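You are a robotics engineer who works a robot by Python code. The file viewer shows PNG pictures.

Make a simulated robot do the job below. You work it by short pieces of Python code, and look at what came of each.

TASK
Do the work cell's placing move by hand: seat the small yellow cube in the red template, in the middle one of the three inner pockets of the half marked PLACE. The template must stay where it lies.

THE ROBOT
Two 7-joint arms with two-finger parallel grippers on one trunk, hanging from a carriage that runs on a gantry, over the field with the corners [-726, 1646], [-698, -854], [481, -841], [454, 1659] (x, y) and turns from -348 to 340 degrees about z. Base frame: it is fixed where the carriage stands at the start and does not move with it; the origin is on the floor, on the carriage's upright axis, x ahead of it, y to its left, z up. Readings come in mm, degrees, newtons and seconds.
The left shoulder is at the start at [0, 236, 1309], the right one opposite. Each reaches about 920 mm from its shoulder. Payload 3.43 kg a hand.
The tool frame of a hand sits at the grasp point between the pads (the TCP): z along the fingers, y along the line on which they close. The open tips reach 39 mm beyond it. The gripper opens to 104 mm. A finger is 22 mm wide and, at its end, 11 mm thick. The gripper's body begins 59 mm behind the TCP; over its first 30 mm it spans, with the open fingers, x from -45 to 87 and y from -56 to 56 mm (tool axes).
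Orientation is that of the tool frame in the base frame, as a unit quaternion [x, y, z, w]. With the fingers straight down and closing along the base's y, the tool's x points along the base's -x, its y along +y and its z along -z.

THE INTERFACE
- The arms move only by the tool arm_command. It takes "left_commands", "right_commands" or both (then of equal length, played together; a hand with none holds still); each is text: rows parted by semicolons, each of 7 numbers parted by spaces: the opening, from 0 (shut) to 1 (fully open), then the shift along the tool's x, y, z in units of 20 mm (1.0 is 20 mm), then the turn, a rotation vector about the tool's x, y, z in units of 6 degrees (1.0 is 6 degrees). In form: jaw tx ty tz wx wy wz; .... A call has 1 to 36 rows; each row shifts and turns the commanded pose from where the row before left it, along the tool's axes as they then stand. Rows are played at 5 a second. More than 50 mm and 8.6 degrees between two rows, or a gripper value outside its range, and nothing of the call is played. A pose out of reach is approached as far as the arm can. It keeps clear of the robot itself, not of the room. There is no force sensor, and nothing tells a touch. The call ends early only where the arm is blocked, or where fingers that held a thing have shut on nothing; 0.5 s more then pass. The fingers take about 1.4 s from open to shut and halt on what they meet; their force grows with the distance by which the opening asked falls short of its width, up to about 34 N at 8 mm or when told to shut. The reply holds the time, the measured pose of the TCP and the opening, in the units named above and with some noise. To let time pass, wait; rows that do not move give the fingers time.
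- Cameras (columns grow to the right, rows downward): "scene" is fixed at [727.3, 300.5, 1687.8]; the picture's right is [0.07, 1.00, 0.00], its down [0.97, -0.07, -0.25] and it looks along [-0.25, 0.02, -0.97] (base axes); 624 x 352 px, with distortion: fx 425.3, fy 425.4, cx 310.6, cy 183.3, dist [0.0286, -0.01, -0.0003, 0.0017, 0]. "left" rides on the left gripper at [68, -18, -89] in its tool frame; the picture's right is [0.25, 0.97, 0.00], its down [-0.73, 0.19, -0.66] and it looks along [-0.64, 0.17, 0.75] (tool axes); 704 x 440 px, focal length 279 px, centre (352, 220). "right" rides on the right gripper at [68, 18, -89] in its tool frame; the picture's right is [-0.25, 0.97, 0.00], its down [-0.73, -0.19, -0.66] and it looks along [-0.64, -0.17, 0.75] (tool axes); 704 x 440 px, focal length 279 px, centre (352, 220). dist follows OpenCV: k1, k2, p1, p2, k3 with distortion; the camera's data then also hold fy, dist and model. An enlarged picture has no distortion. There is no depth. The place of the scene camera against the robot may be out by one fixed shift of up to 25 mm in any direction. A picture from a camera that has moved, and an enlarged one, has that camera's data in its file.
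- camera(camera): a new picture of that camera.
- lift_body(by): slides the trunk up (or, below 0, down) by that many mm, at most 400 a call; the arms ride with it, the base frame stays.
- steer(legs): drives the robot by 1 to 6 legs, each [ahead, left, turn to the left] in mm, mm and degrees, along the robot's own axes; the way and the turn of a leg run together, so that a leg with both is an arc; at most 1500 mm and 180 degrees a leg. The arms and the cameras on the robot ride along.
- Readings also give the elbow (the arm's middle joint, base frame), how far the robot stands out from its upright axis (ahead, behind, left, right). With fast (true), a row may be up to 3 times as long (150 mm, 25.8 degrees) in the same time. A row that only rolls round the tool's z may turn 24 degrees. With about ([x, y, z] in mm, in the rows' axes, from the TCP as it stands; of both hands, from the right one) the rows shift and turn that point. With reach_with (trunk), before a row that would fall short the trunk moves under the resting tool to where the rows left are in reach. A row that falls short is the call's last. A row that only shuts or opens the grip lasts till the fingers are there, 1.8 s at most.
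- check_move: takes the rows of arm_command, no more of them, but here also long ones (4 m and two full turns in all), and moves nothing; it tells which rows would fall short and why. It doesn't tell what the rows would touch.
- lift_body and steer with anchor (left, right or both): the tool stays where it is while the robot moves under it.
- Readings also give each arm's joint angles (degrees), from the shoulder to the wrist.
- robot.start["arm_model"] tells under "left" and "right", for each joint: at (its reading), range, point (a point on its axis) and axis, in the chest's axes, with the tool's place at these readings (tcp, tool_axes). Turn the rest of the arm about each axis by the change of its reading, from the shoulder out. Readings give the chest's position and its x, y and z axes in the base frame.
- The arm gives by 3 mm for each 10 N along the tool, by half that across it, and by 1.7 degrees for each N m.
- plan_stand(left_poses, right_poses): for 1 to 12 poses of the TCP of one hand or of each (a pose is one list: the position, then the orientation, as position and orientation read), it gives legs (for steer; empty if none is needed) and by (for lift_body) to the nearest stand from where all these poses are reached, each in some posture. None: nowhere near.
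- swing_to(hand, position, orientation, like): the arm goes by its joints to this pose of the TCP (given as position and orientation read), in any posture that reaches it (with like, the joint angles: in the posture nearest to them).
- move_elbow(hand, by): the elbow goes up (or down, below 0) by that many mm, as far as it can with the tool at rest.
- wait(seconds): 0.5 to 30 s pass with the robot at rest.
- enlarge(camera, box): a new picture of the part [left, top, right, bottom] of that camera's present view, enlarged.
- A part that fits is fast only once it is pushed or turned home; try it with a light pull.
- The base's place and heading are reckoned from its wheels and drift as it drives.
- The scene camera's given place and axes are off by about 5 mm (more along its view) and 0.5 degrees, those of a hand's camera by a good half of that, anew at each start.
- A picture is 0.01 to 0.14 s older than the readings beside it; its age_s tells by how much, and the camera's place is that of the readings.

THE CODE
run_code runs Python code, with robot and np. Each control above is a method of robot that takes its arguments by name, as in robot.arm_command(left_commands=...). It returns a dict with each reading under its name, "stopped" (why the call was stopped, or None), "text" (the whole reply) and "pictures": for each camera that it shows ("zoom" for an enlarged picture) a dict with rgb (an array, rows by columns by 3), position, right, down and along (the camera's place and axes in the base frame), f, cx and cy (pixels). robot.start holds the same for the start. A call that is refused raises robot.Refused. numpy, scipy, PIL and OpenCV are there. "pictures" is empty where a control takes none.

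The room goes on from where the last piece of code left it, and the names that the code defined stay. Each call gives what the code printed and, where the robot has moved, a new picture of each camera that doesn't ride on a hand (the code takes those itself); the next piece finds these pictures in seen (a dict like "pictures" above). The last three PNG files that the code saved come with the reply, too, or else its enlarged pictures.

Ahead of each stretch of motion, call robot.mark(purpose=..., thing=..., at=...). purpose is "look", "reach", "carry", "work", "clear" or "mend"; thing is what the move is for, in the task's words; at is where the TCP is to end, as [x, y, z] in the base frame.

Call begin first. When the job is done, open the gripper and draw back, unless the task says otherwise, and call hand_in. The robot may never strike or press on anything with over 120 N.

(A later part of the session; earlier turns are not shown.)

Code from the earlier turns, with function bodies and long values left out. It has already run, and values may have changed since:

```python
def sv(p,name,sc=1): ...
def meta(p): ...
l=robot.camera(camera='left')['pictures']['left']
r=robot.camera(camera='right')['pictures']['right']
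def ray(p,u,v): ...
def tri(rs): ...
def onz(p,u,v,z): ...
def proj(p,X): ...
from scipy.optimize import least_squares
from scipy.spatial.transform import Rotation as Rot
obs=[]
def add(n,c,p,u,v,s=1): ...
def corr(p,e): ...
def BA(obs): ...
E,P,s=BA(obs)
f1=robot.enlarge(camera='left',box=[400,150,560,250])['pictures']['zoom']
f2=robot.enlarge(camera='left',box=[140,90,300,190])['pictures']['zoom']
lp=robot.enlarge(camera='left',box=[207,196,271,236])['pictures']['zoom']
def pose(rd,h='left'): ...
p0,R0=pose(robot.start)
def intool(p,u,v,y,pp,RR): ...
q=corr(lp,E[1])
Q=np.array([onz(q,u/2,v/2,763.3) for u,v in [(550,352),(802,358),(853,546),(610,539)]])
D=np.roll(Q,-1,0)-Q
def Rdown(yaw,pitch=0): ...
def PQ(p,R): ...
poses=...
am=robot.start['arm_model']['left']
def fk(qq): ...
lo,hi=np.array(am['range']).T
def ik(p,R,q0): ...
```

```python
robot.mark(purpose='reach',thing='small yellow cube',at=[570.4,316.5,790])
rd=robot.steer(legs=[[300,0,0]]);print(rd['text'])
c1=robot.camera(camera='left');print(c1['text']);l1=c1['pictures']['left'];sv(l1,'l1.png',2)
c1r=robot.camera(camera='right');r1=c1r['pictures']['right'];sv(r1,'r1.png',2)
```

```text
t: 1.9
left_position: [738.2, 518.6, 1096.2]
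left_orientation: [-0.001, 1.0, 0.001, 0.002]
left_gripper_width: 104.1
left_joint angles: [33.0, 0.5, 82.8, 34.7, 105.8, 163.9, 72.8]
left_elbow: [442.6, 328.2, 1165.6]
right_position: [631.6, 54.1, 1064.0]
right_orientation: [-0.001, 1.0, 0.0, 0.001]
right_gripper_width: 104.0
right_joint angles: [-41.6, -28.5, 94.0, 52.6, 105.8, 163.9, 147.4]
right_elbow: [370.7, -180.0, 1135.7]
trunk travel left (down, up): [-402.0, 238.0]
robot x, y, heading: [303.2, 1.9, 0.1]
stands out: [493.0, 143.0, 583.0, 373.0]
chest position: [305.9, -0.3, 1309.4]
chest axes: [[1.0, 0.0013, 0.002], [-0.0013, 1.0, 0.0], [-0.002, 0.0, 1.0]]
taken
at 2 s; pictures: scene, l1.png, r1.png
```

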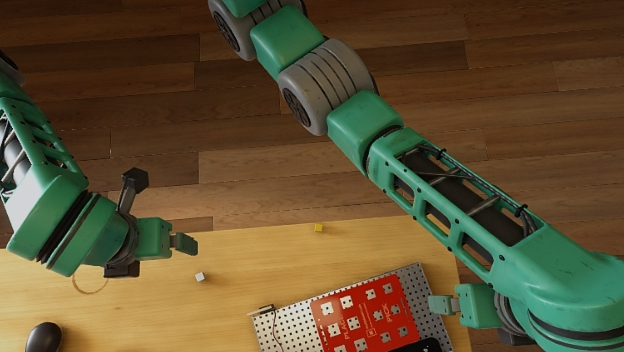

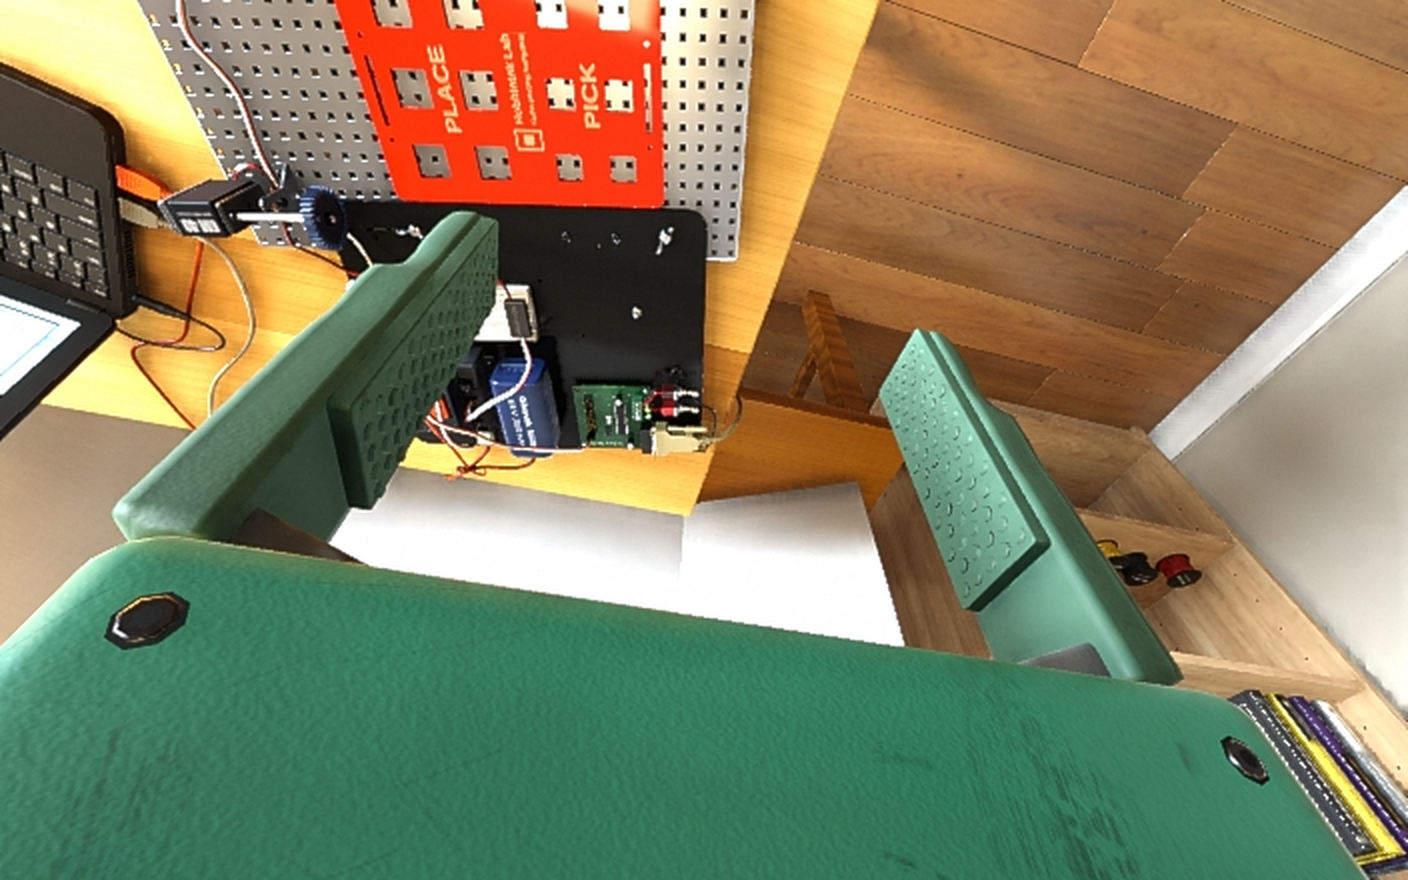

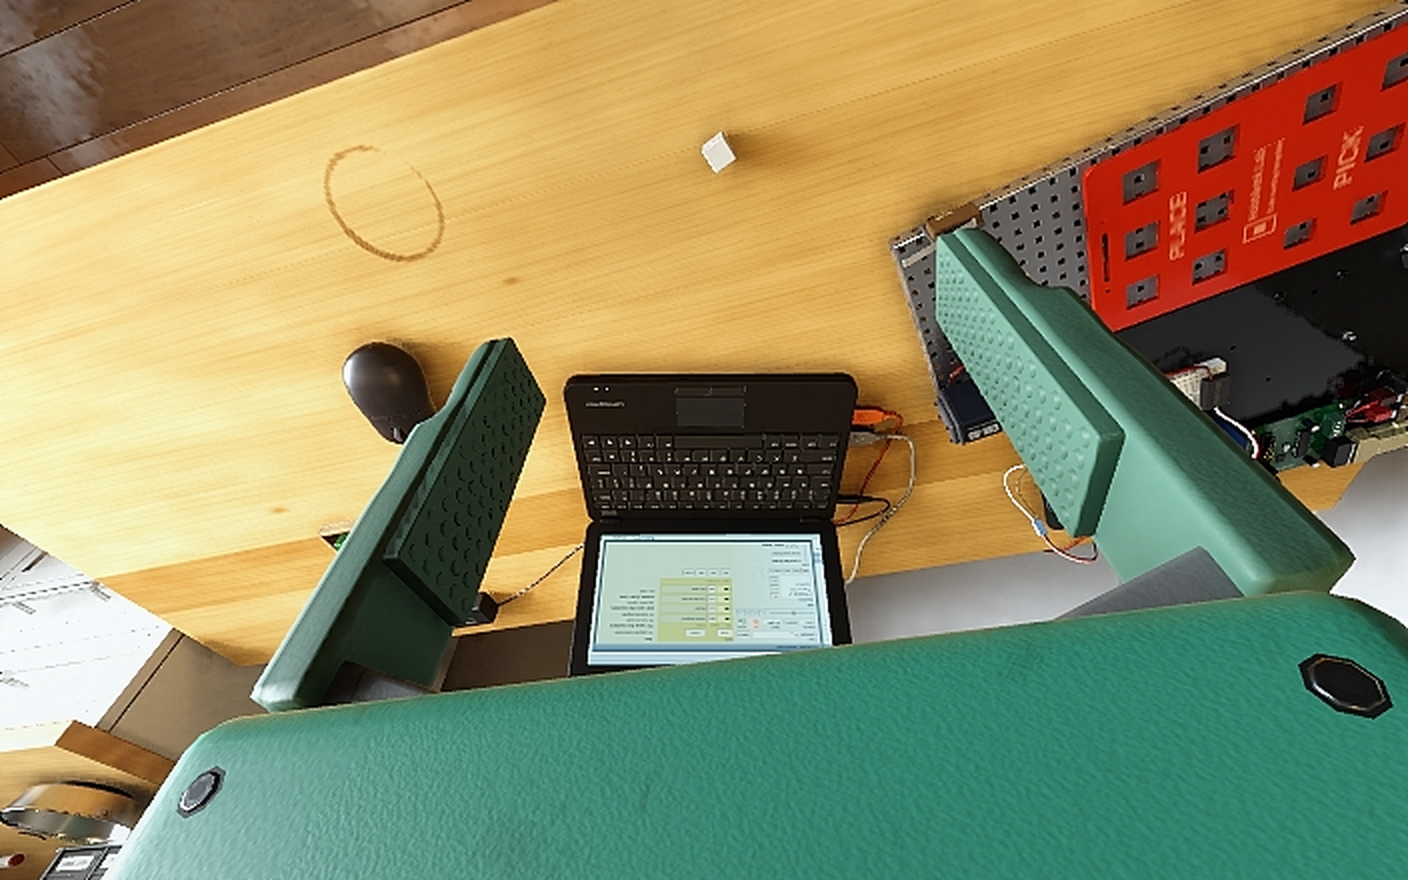

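```python
lt1=robot.enlarge(camera='left',box=[165,0,341,110])['pictures']['zoom']; sv(lt1,'lt1.png',2)
rt1=robot.enlarge(camera='right',box=[528,55,704,165])['pictures']['zoom']; sv(rt1,'rt1.png',2)
print(meta(lt1),meta(l1))
def rows_path(p,R,pts,Rs,jaws):
    out=[]
    for q,Q,j in zip(pts,Rs,jaws):
        d=R.T@(q-p)/20; w=np.degrees(Rot.from_matrix(R.T@Q).as_rotvec())/6
        out.append(' '.join(f'{x:.4f}' for x in [j,*d,*w])); p,R=q,Q
    return '; '.join(out)
def ease(n): 
    t=np.arange(1,n+1)/n; return t*t*(3-2*t)
def line(p,R,q,Q,n,j0,j1=None):
    j1=j0 if j1 is None else j1
    s=ease(n);w=Rot.from_matrix(R.T@Q).as_rotvec();q=np.array(q,float)
    return rows_path(p,R,[p+(q-p)*a for a in s],[R@Rot.from_rotvec(w*a).as_matrix() for a in s],[j0+(j1-j0)*min(1,(i+1)/(0.7*n)) for i in range(n)])
p,R=pose(rd)
rows=line(p,R,[570.4,316.5,845],Rdown(-12.8),13,1,0.38)
ck=robot.check_move(left_commands=rows);print(ck['text'])
```

```text
{'position': array([ 670.2,  500.4, 1186. ]), 'right': array([-0.25,  0.97,  0.  ]), 'down': array([0.73, 0.19, 0.66]), 'along': array([ 0.64,  0.17, -0.75]), 'f': 1116.3, 'cx': 748.0, 'cy': 880.0, 'age_s': 0.024} {'position': array([ 670.2,  500.4, 1186. ]), 'right': array([-0.25,  0.97,  0.  ]), 'down': array([0.73, 0.19, 0.66]), 'along': array([ 0.64,  0.17, -0.75]), 'f': 279.1, 'cx': 352.0, 'cy': 220.0, 'age_s': 0.024}
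every row is in reach
at 2 s; pictures: scene, lt1.png, rt1.png
```

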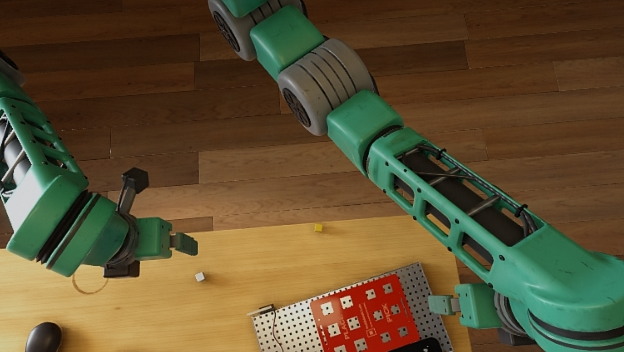

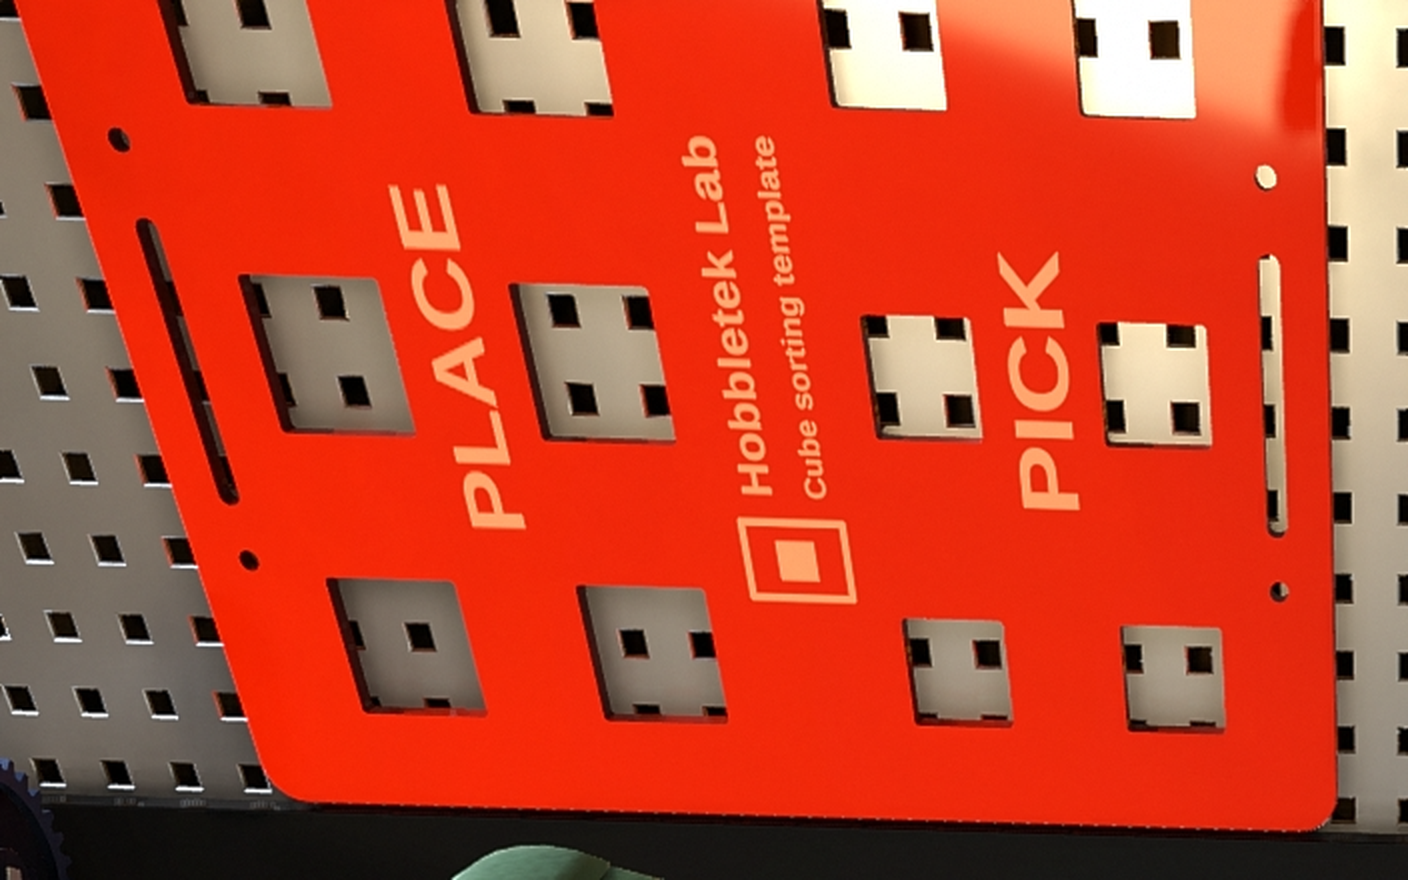

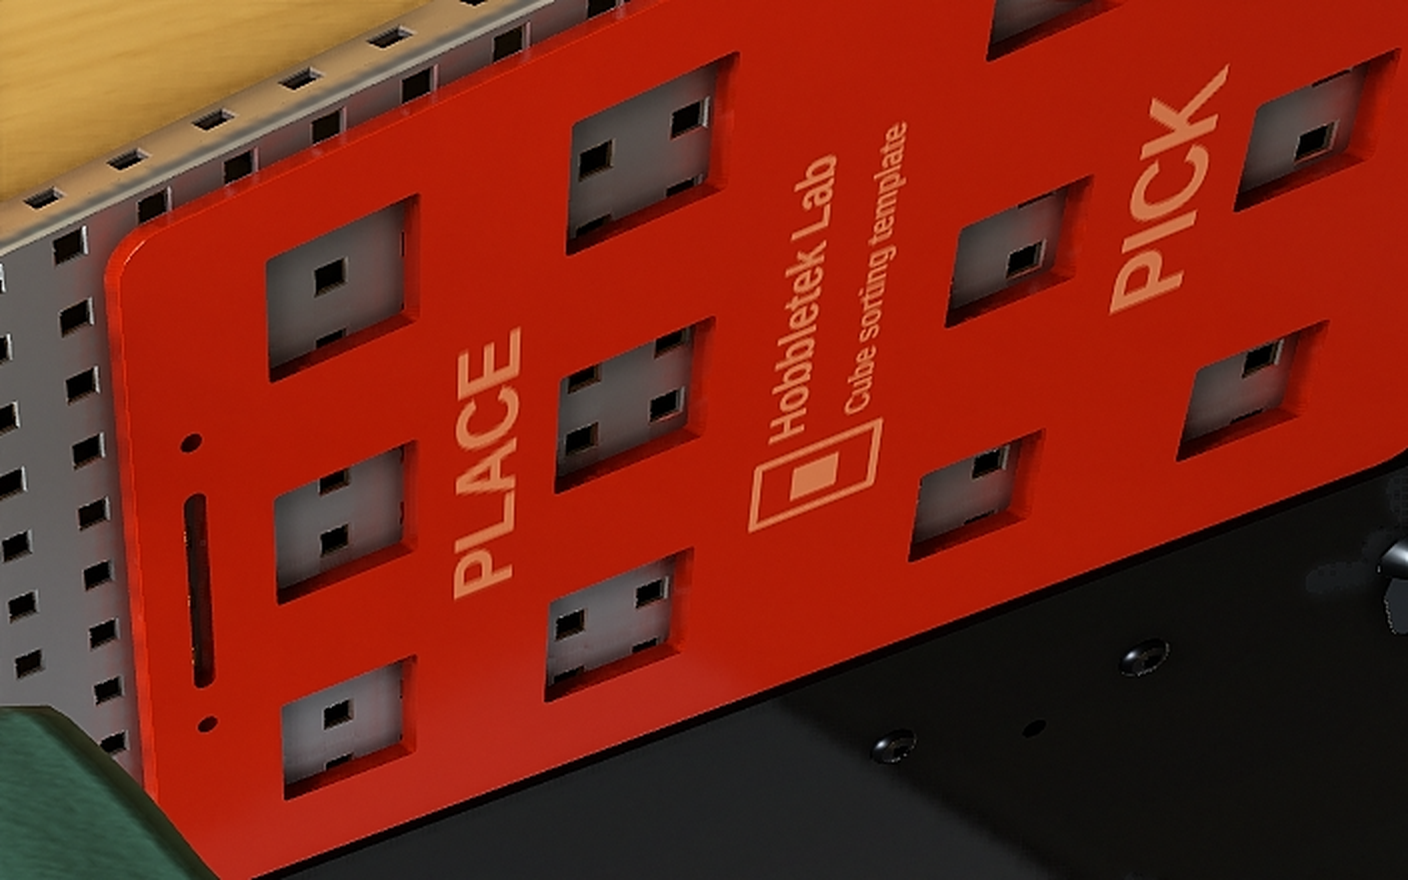

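```python
for i,(a,b) in enumerate(zip([(509,282),(647,286),(677,444),(544,441)],[(560,378),(717,314),(702,435),(555,494)])):
    add(f'p{i}','left',lt1,*a,2);add(f'p{i}','right',rt1,*b,2)
add('h3','left',lt1,119,139,2);add('h2','left',lt1,248.5,560,2);add('h1','left',lt1,1265,177,2);add('h4','left',lt1,1279,592,2)
add('h3','right',rt1,191,443,2);add('h2','right',rt1,208,724,2)
E,P,s=BA(obs);print(E,s.cost)
for k in 'yp':
    Q=np.array([P[f'{k}{i}'] for i in range(4)]);D=np.roll(Q,-1,0)-Q
    print(k,Q.mean(0),np.linalg.norm(D,axis=1),np.degrees(np.arctan2(D[:,1],D[:,0])))
yc=np.mean([P[f'y{i}'] for i in range(4)],0)
assert np.linalg.norm(yc-[570.4,316.5,761.8])<6
tgt=np.array([yc[0],yc[1],840]);Rt=Rdown(-12.8)
robot.mark(purpose='reach',thing='small yellow cube',at=[float(yc[0]),float(yc[1]),790])
rd=robot.arm_command(left_commands=line(p,R,tgt,Rt,13,1,0.38));print(rd['text'])
c2=robot.camera(camera='left');l2=c2['pictures']['left'];sv(l2,'l2.png',2);print(c2.keys())
u,v=proj(l2,yc);print(u,v)
lc2=robot.enlarge(camera='left',box=[int(u-96),int(v-40),int(u+96),int(v+80)])['pictures']['zoom'];sv(lc2,'lc2.png',2)
```

```text
[[ -7.03 -10.9   -4.16   0.14  -0.29  -0.2 ]
 [ -0.32   3.62   1.16  -0.03   0.31  -0.45]
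 [ -1.06  -3.35  -0.68  -0.49   0.03  -0.38]] 18.5684818807893
y [574.82 317.73 758.44] [15.4  15.84 15.69 15.74] [  78.    -12.07 -102.38  166.88]
p [779.61 375.88 760.26] [22.39 22.5  22.14 22.46] [ 103.72   12.85  -76.37 -166.53]
t: 5.0
left_position: [571.3, 319.5, 840.5]
left_orientation: [0.11, 0.994, -0.001, 0.0]
left_gripper_width: 39.9
left_joint angles: [17.1, -53.6, 51.9, 98.2, 139.7, 119.2, 109.7]
left_elbow: [210.6, 205.9, 1048.1]
right_position: [629.4, 53.8, 1062.3]
right_orientation: [-0.001, 1.0, 0.0, 0.0]
right_gripper_width: 104.0
right_joint angles: [-41.6, -28.6, 94.1, 52.6, 105.8, 163.9, 147.4]
right_elbow: [370.7, -180.0, 1135.7]
left joints allow a turn about the tool's z of: [280.0, -60.0]
trunk travel left (down, up): [-402.0, 238.0]
robot x, y, heading: [303.2, 1.9, 0.1]
stands out: [386.0, 209.0, 379.0, 373.0]
chest position: [304.5, -0.5, 1308.6]
chest axes: [[1.0, 0.0014, 0.0], [-0.0014, 1.0, 0.0], [0.0, 0.0, 1.0]]
dict_keys(['stopped', 'text', 'taken', 'pictures'])
351.4267772089428 129.0184864733673
at 5 s; pictures: scene, l2.png, lc2.png
```

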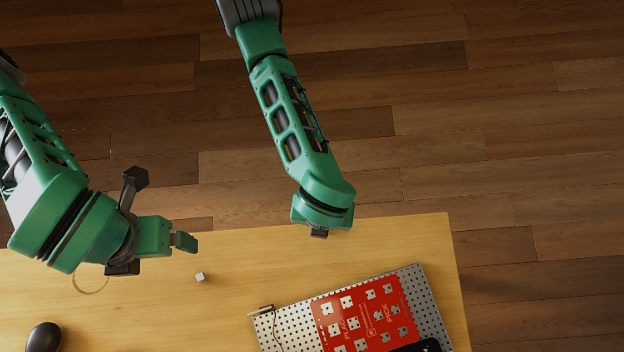

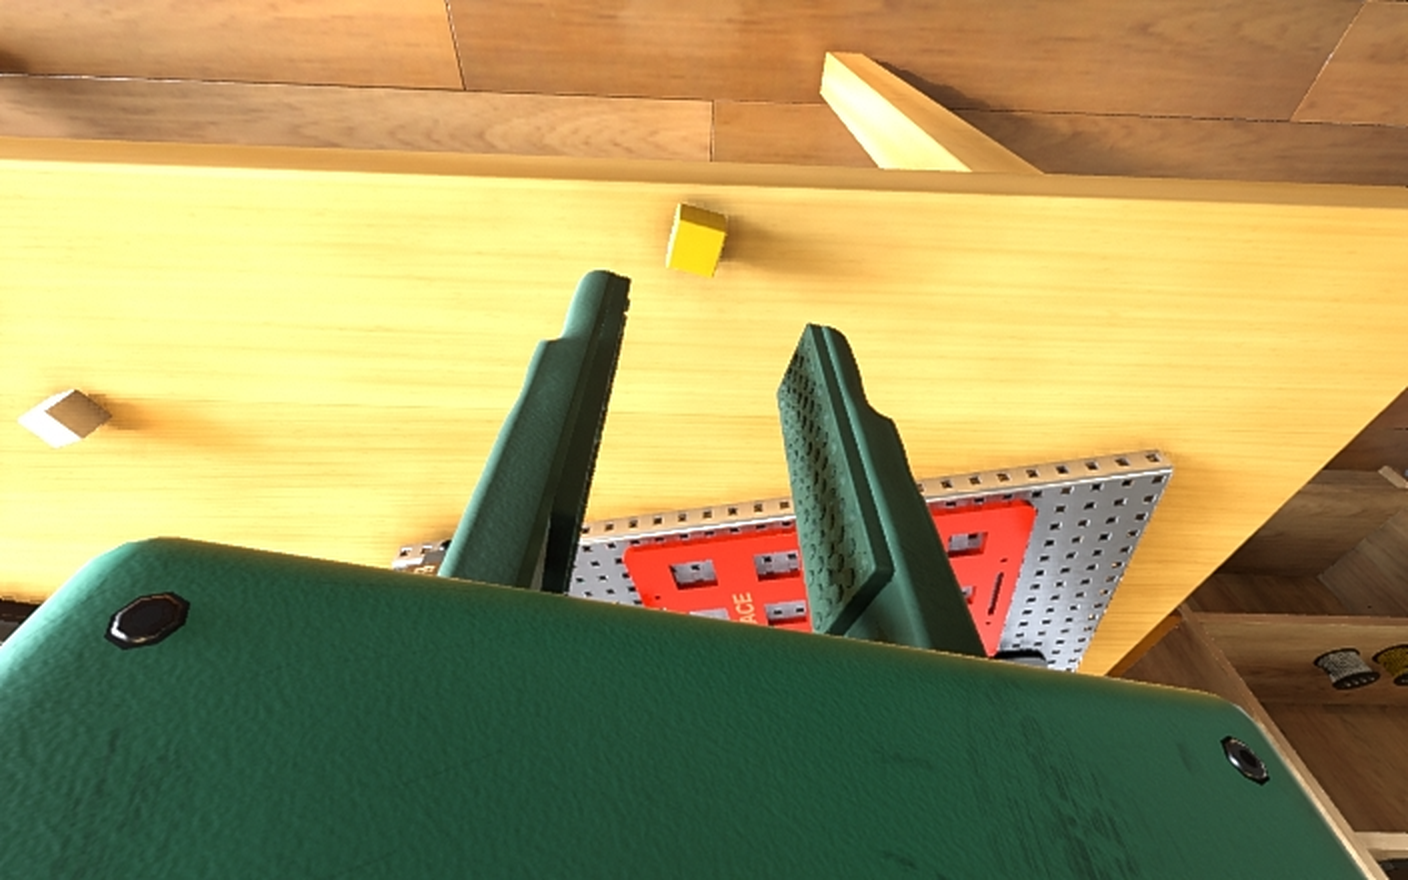

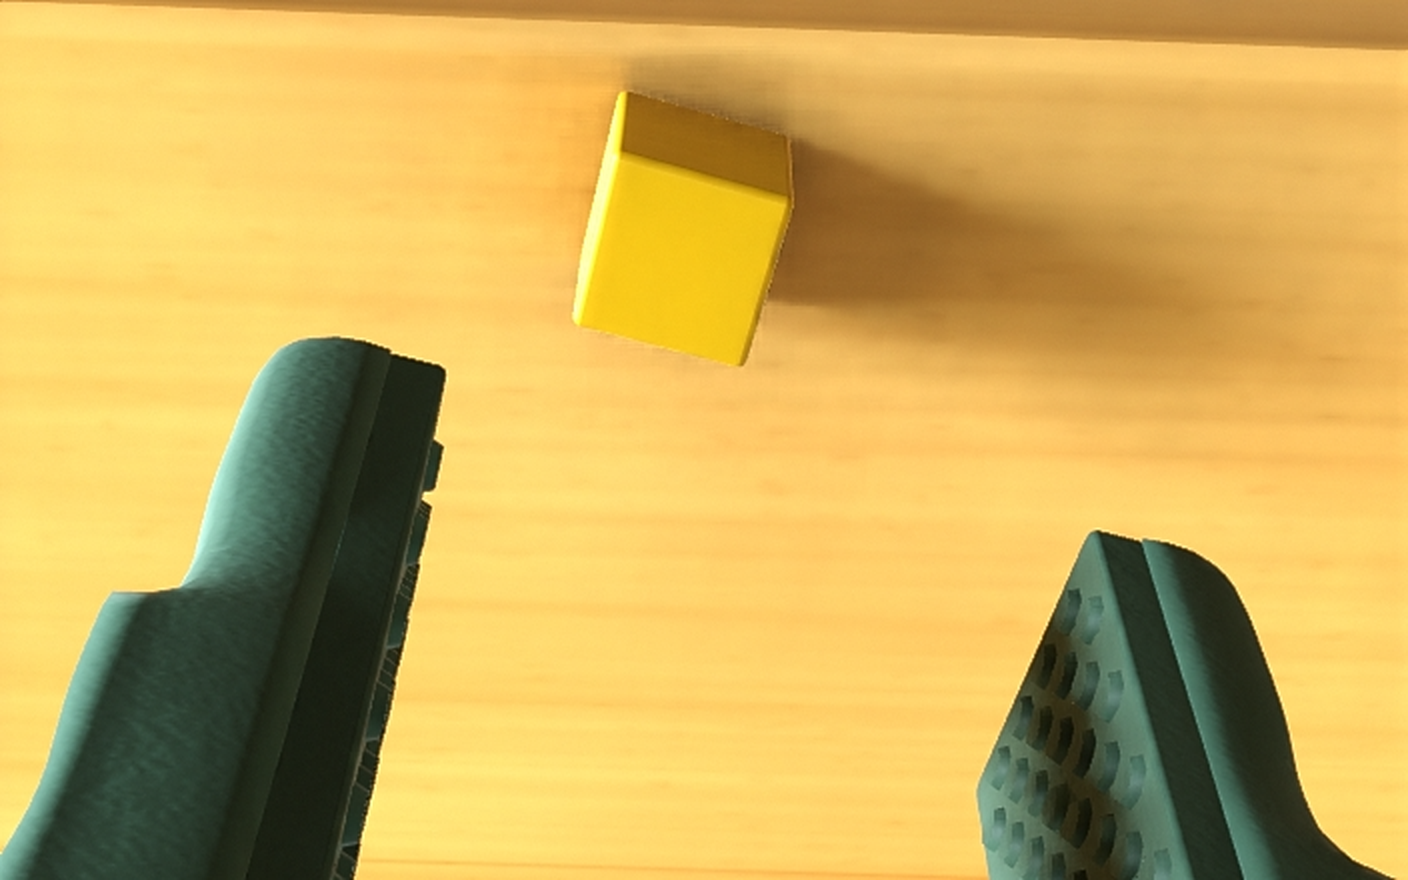

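```python
rd2=rd
lw2=robot.enlarge(camera='left',box=[0,185,80,235])['pictures']['zoom'];sv(lw2,'lw2.png',2)
lt2=robot.enlarge(camera='left',box=[440,220,600,320])['pictures']['zoom'];sv(lt2,'lt2.png',2)
lp2=robot.enlarge(camera='left',box=[305,255,417,325])['pictures']['zoom'];sv(lp2,'lp2.png',2)
rt2=robot.enlarge(camera='right',box=[528,55,704,165])['pictures']['zoom']
rw2=robot.enlarge(camera='right',box=[320,52,400,102])['pictures']['zoom']
for x in (l2,lc2,lw2,lt2,lp2,rt1,rt2): print(x['position'],x['along']*100)
```

```text
[501.7 316.1 930.8] [ 65.64   2.02 -75.42]
[501.7 316.1 930.8] [ 65.64   2.02 -75.42]
[501.7 316.1 930.8] [ 65.64   2.02 -75.42]
[501.7 316.1 930.8] [ 65.64   2.02 -75.42]
[501.7 316.1 930.8] [ 65.64   2.02 -75.42]
[ 563.5   71.5 1153.2] [ 63.73 -16.42 -75.28]
[ 561.    71.1 1151.7] [ 63.55 -16.61 -75.4 ]
at 5 s; pictures: lw2.png, lt2.png, lp2.png
```

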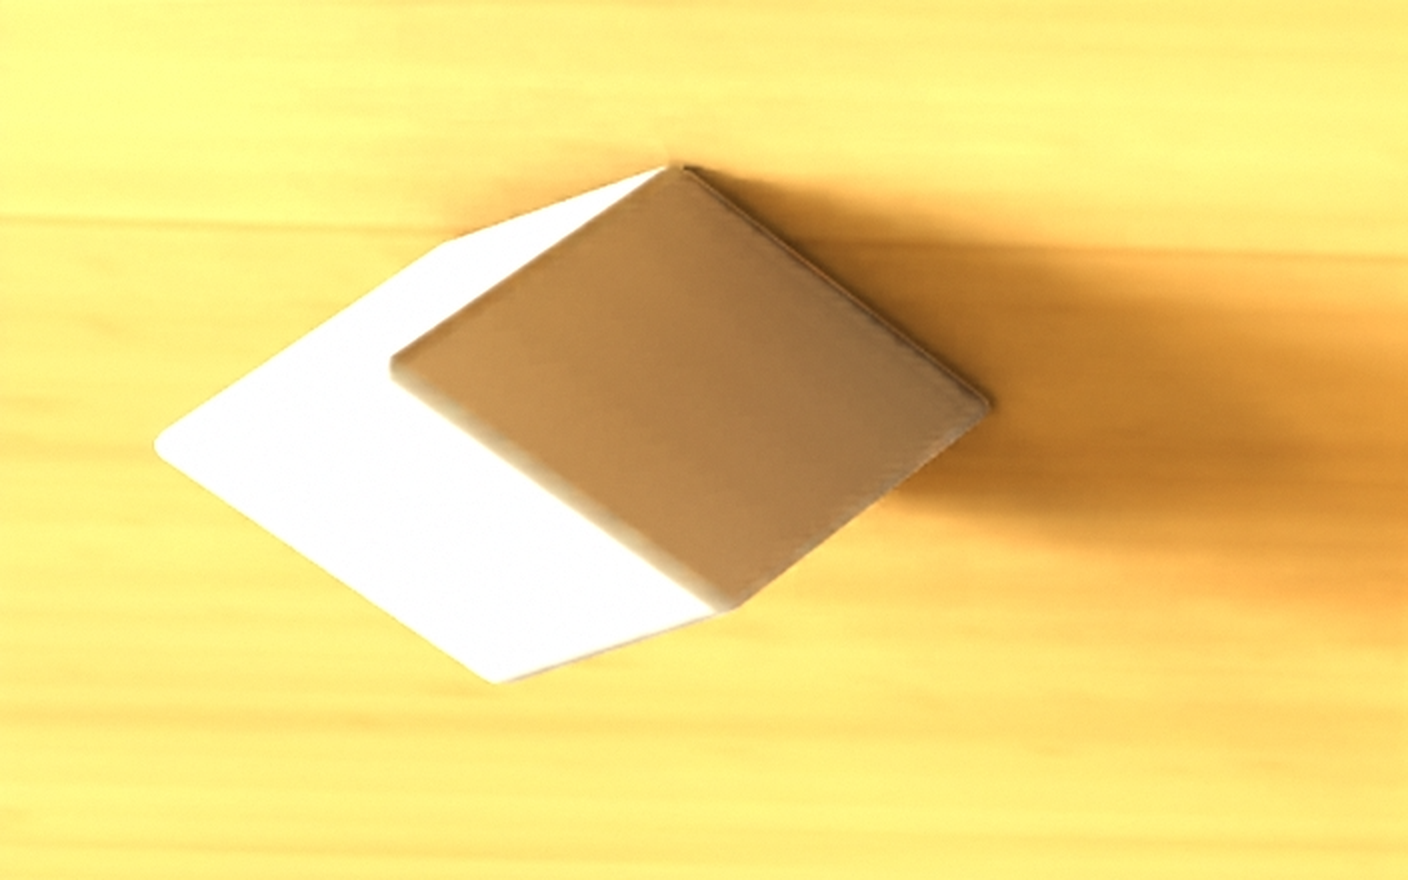

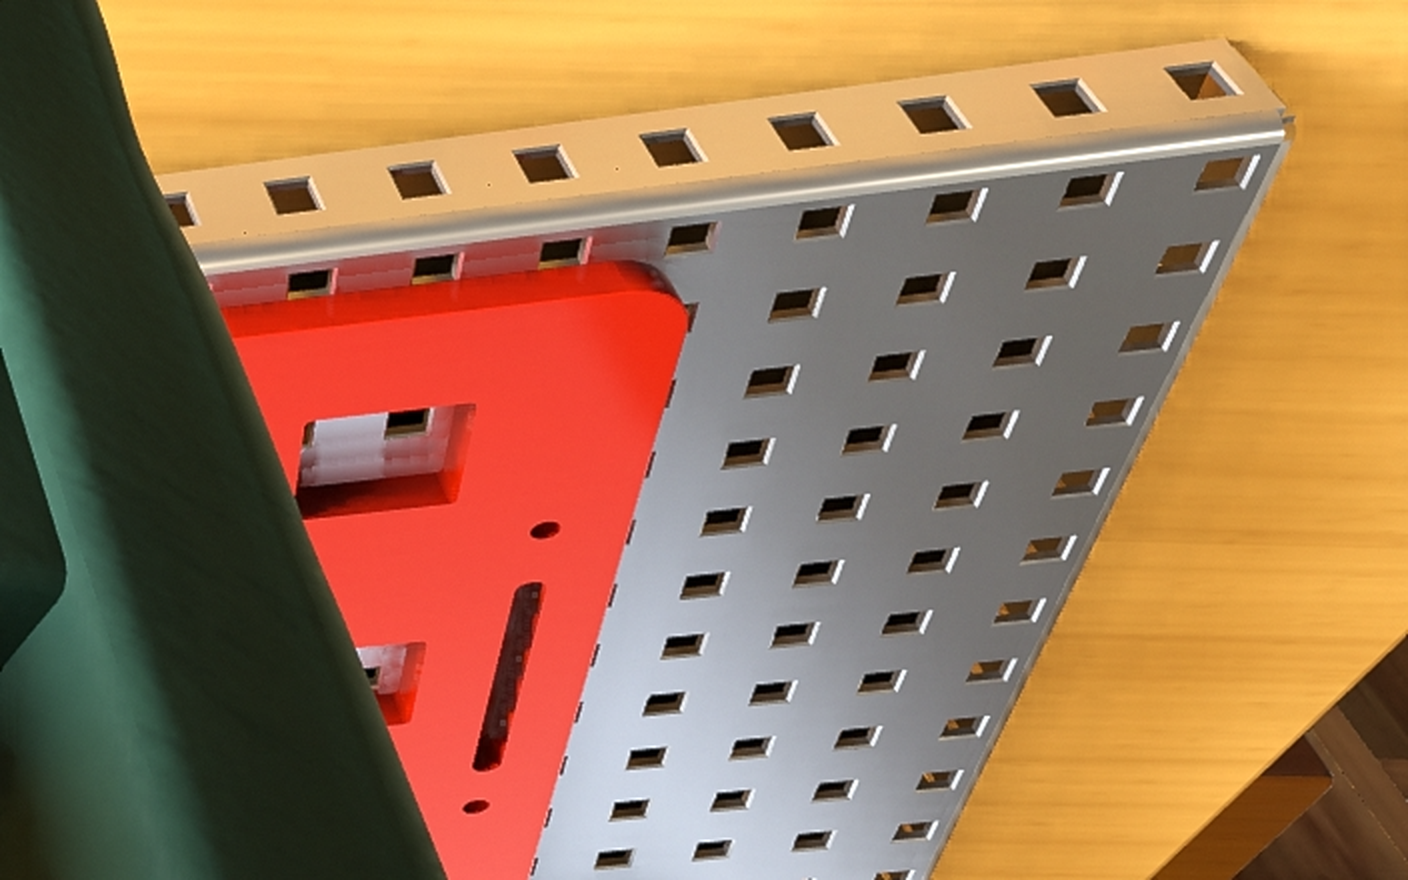

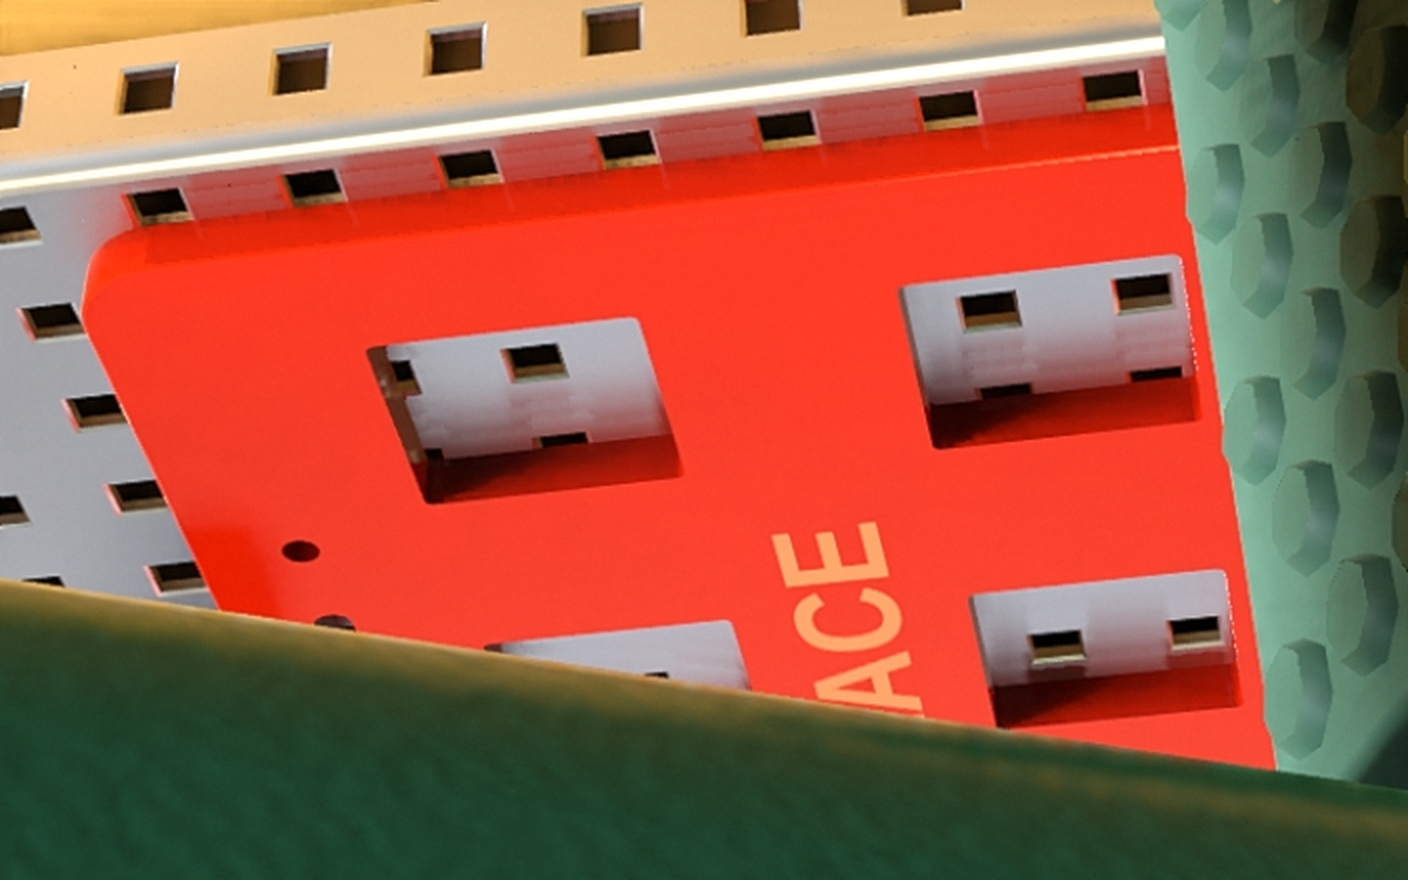

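```python
sv(rt2,'rt2.png',2);sv(rw2,'rw2.png',2)
```

```text
at 5 s; pictures: rt2.png, rw2.png
```

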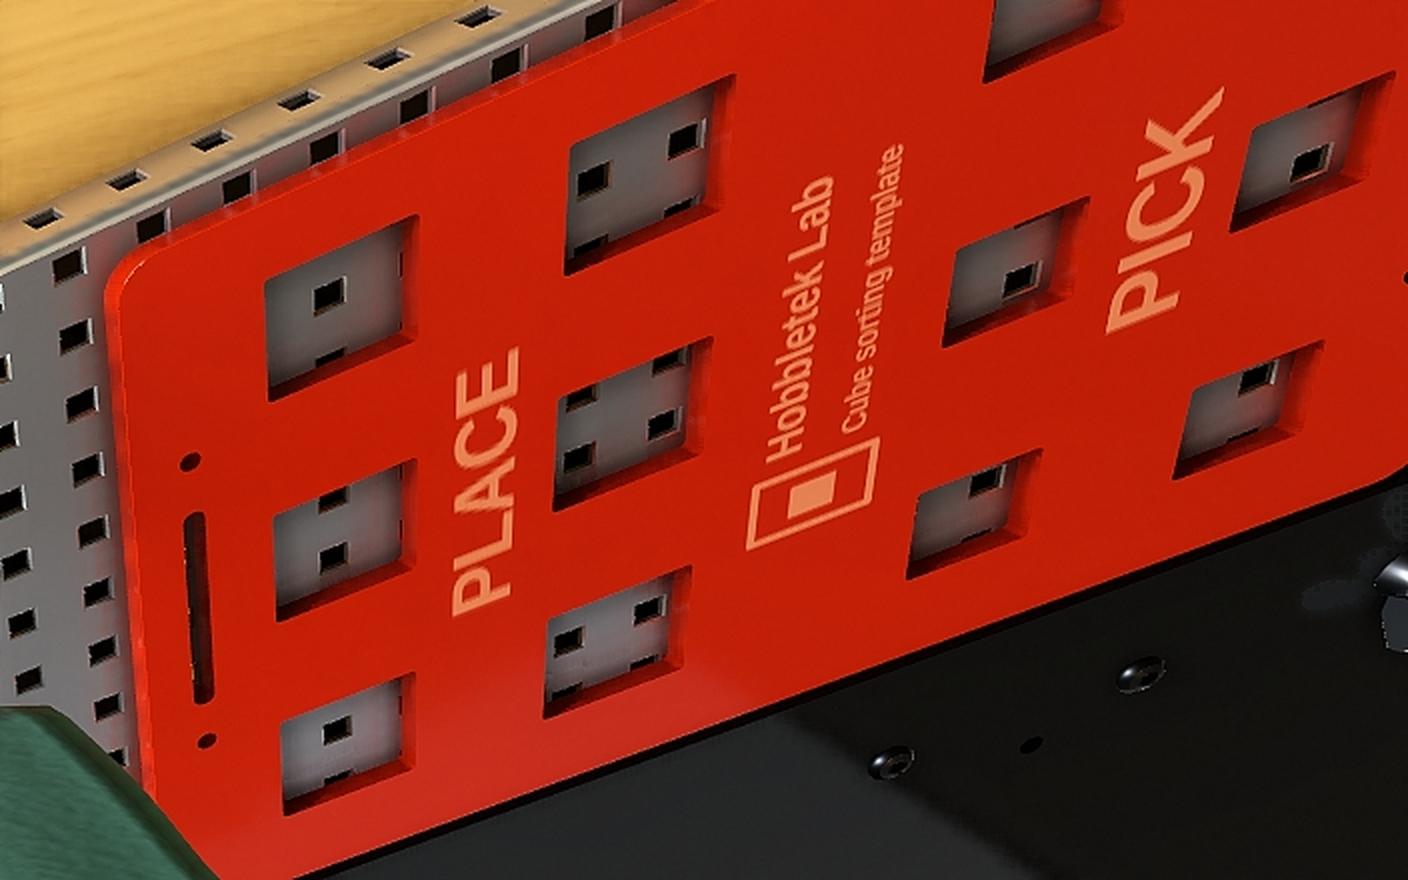

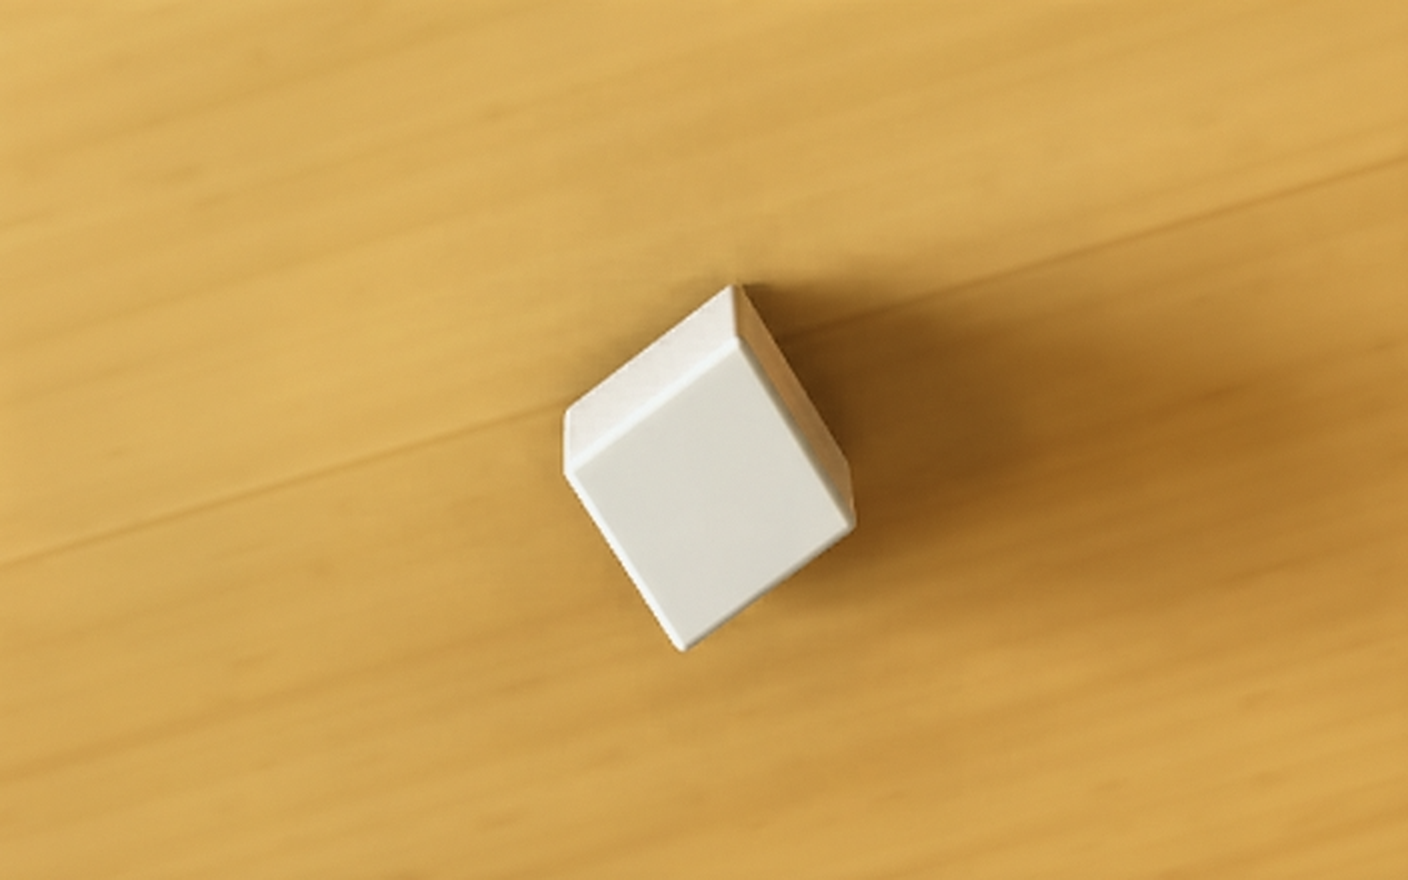

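```python
for i,a in enumerate([(611,150),(794,200),(745,368),(571,324)]): add(f'y{i}','left',lc2,*a,2)
for i,a in enumerate([(148,446),(383,364),(729,615),(495,686)]): add(f'w{i}','left',lw2,*a,2)
for i,a in enumerate([(563,472),(739,337),(857,526),(681,654)]): add(f'w{i}','right',rw2,*a,2)
for i,a in enumerate([(967,594),(1227,569),(1243,706),(997,730)]): add(f'p{i}','left',lp2,*a,2)
for i,a in enumerate([(557,397),(713,335),(699,454),(553,512)]): add(f'p{i}','right',rt2,*a,2)
add('h3','right',rt2,190,462,2);add('h2','right',rt2,207,741,2)
add('h3','left',lp2,300.5,551,2);add('h1','left',lt2,545,530,2);add('h4','left',lt2,476,807,2);add('bc','left',lt2,1286,120,2)
fobs=[(f1,517/2,125/2,1,1,104.1,robot.start),(f1,346/2,411/2,-1,1,104.1,robot.start),(f2,960/2,180/2,1,-1,104.1,robot.start),(f2,951/2,545/2,-1,-1,104.1,robot.start),
      (lc2,447/2,367/2,1,-1,39.9,rd2),(lc2,1095/2,529/2,1,1,39.9,rd2),(lc2,975/2,793/2,-1,1,39.9,rd2)]
def vkey(p): return tuple(np.round(p['position'],1))
pre={vkey(l),vkey(r)}; trans={vkey(lt1),vkey(rt1)}
def BA2(obs,fobs,ztsig=1.0):
    names=sorted({o[0] for o in obs}); cams=['scene','left','right']
    views=sorted({vkey(o[2]) for o in obs if o[1]!='scene'})
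    X0=[tri([ray(o[2],o[3],o[4]) for o in obs if o[0]==n])[0] for n in names]
    nv=len(views)
    def unpack(x): return x[:18].reshape(3,6),x[18:21],x[21:24],x[24:24+6*nv].reshape(nv,6),x[24+6*nv:].reshape(-1,3)
    def cam(p,c,E,od,V):
        k=vkey(p);e=E[cams.index(c)]+(V[views.index(k)] if k in views else 0)
        q=corr(p,e)
        if k in pre:
            Rz=Rot.from_euler('z',od[2],degrees=True).as_matrix()
            for kk in('position','right','down','along'): q[kk]=Rz@q[kk]
            q['position']=q['position']+[od[0],od[1],0]
        return q
    def f(x):
        E,od,F,V,X=unpack(x);res=[];cache={}
        for n,c,p,u,v in obs:
            if id(p) not in cache: cache[id(p)]=cam(p,c,E,od,V)
            q=cache[id(p)];Xi=X[names.index(n)];d=np.linalg.norm(Xi-q['position'])
            res+=list((proj(q,Xi)-[u,v])/p['f']/np.hypot(0.0004,0.25/d))
        for p,u,v,sx,sy,w,rdd in fobs:
            pp,RR=pose(rdd);res+=list((proj(corr(p,E[1]),pp+RR@[sx*F[0],sy*(w/2+F[1]),F[2]])-[u,v])/p['f']/0.003)
        res+=list((F-[10.8,0.5,39])/[.5,1,ztsig])+list(od/[5,3,.2])
        res+=list(E[0]/[15,15,15,.5,.5,.5])+list(E[1]/[2.5,2.5,3,.3,.3,.3])+list(E[2]/[2.5,2.5,3,.3,.3,.3])
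        for k,v in zip(views,V): res+=list(v/np.array([.4,.4,.4,.06,.06,.06])/(4 if k in trans else 1))
        for g in('ph','yw'):
            zs=np.array([X[i,2] for i,n in enumerate(names) if n[0] in g and n!='wn']); res+=list((zs-zs.mean())/0.2)
        return np.array(res)
    s=least_squares(f,np.r_[np.zeros(21),10.8,.5,39,np.zeros(6*nv),np.ravel(X0)])
    E,od,F,V,X=unpack(s.x);sd=np.sqrt(np.diag(np.linalg.inv(s.jac.T@s.jac)));sd=unpack(sd)
    P=dict(zip(names,X));print('cost',s.cost,len(s.fun),'\n',E,'\nodo',od,'finger',F,sd[2],'sd y0',sd[4][names.index('y0')],'sd p0',sd[4][names.index('p0')])
    for k in 'ypw':
        Q=np.array([P[f'{k}{i}'] for i in range(4)]);D=np.roll(Q,-1,0)-Q
        print(k,Q.mean(0),np.linalg.norm(D,axis=1),np.degrees(np.arctan2(D[:,1],D[:,0])))
    return E,P,F,(lambda p,c='left':cam(p,c,E,od,V))
_=BA2(obs,fobs,5)
E,P,F,camf=BA2(obs,fobs,.7)
q=camf(lc2)
for h in (14.5,15,15.5,16): print(h,proj(q,P['y0']-[0,0,h])*2,proj(q,P['y1']-[0,0,h])*2)
q=camf(lp2)
for h in (4,4.5,5): print(h,proj(q,P['p2']-[0,0,h])*2,proj(q,P['p3']-[0,0,h])*2)
print(P['bc'])
```

```text
cost 290.9229708790556 256 
 [[-13.24 -17.78  -1.13   0.03  -0.14  -0.16]
 [ -1.17  -1.59  -3.32  -0.03   0.28  -0.63]
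 [ -3.43  -3.11  -2.24  -0.18   0.09  -0.53]] 
odo [ 0.18 -0.25 -0.1 ] finger [10.68  2.8  38.87] [0.19 0.39 2.08] sd y0 [0.81 0.48 2.06] sd p0 [1.04 0.62 2.06]
y [569.38 314.09 759.26] [15.63 15.7  15.79 15.67] [  77.93  -12.12 -102.2   167.28]
p [773.96 372.04 760.85] [22.4  22.41 22.1  22.39] [ 103.4    12.86  -76.64 -166.37]
w [657.8   52.48 759.25] [15.45 15.58 15.47 15.41] [ 111.1    20.55  -69.5  -159.54]
cost 290.92464987164175 256 
 [[-13.23 -17.77  -1.05   0.03  -0.14  -0.16]
 [ -1.17  -1.66  -3.27  -0.03   0.28  -0.63]
 [ -3.42  -3.17  -2.19  -0.18   0.09  -0.53]] 
odo [ 0.17 -0.25 -0.1 ] finger [10.68  2.81 38.99] [0.19 0.36 0.67] sd y0 [0.77 0.48 1.44] sd p0 [1.01 0.62 1.42]
y [569.36 314.09 759.18] [15.63 15.7  15.79 15.67] [  77.93  -12.12 -102.2   167.28]
p [773.95 372.04 760.76] [22.4  22.41 22.1  22.39] [ 103.4    12.86  -76.64 -166.37]
w [657.79  52.48 759.17] [15.45 15.58 15.47 15.41] [ 111.11   20.55  -69.5  -159.54]
14.5 [620.24  91.8 ] [789.35 137.83]
15 [620.47  89.91] [789.23 135.86]
15.5 [620.7   88.02] [789.11 133.91]
16 [620.93  86.14] [788.99 131.96]
4 [1235.71  665.71] [994.69 690.4 ]
4.5 [1234.99  660.82] [994.26 685.52]
5 [1234.27  655.94] [993.83 680.65]
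[659.05 526.39 754.22]
at 5 s; pictures: none, as the robot has not moved
```

```python
out=[]
for n,c,p,u,v in obs:
    q=camf(p,c);d=np.linalg.norm(P[n]-q['position']);e=(proj(q,P[n])-[u,v])/p['f']*d
    out.append((np.linalg.norm(e),n,c,vkey(p),e))
for o in sorted(out,key=lambda o:-o[0])[:10]:print(o)
for e in (np.zeros(6),E[1]):
  for p,u,v,sx,sy,w,rdd in fobs:
    pp,RR=pose(rdd);o,d=ray(corr(p,e),u,v);o=RR.T@(o-pp);d=RR.T@d
    print(w,sx,sy,'at z39',o+d*(39-o[2])/d[2],'at x',o+d*(sx*10.7-o[0])/d[0])
```

```text
(np.float64(1.1478267245916893), 'p0', 'scene', (np.float64(727.3), np.float64(300.5), np.float64(1687.8)), array([0.32, 1.1 ]))
(np.float64(0.9335400003382124), 'p3', 'scene', (np.float64(727.3), np.float64(300.5), np.float64(1687.8)), array([ 0.92, -0.13]))
(np.float64(0.5096335050410902), 'bc', 'left', (np.float64(363.5), np.float64(499.6), np.float64(1185.9)), array([ 0.43, -0.27]))
(np.float64(0.5020441512888169), 'bc', 'scene', (np.float64(727.3), np.float64(300.5), np.float64(1687.8)), array([-0.48, -0.14]))
(np.float64(0.46571534640817), 'h2', 'scene', (np.float64(727.3), np.float64(300.5), np.float64(1687.8)), array([-0.46, -0.08]))
(np.float64(0.4540961529157416), 'w0', 'right', (np.float64(257.5), np.float64(71.6), np.float64(1151.8)), array([-0.41, -0.2 ]))
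(np.float64(0.4170054381027638), 'p2', 'scene', (np.float64(727.3), np.float64(300.5), np.float64(1687.8)), array([ 0.03, -0.42]))
(np.float64(0.40280705802029876), 'p1', 'scene', (np.float64(727.3), np.float64(300.5), np.float64(1687.8)), array([-0.37,  0.17]))
(np.float64(0.3610824991611941), 'h2', 'right', (np.float64(257.5), np.float64(71.6), np.float64(1151.8)), array([0.36, 0.03]))
(np.float64(0.35130881545973847), 'h1', 'scene', (np.float64(727.3), np.float64(300.5), np.float64(1687.8)), array([ 0.34, -0.08]))
104.1 1 1 at z39 [11.76 54.25 39.  ] at x [10.7  55.59 41.39]
104.1 -1 1 at z39 [-10.06  53.96  39.  ] at x [-10.7   54.54  40.05]
104.1 1 -1 at z39 [ 12.27 -52.42  39.  ] at x [ 10.7  -53.37  42.59]
104.1 -1 -1 at z39 [ -9.27 -52.5   39.  ] at x [-10.7  -53.13  41.37]
39.9 1 -1 at z39 [  4.62 -20.84  39.  ] at x [ 10.7  -20.63  26.43]
39.9 1 1 at z39 [ 4.17 25.6  39.  ] at x [10.7 21.  25.6]
39.9 -1 1 at z39 [-19.86  25.1   39.  ] at x [-10.7   20.48  25.39]
104.1 1 1 at z39 [14.87 53.15 39.  ] at x [10.7  58.51 48.55]
104.1 -1 1 at z39 [-7.17 53.13 39.  ] at x [-10.7   56.4   44.83]
104.1 1 -1 at z39 [ 14.   -54.61  39.  ] at x [ 10.7  -56.57  46.44]
104.1 -1 -1 at z39 [ -7.82 -54.45  39.  ] at x [-10.7  -55.68  43.72]
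39.9 1 -1 at z39 [  6.7  -22.56  39.  ] at x [ 10.7  -22.45  30.77]
39.9 1 1 at z39 [ 6.86 24.35 39.  ] at x [10.7  21.62 31.08]
39.9 -1 1 at z39 [-17.44  24.13  39.  ] at x [-10.7   20.68  28.95]
at 5 s; pictures: none, as the robot has not moved
```

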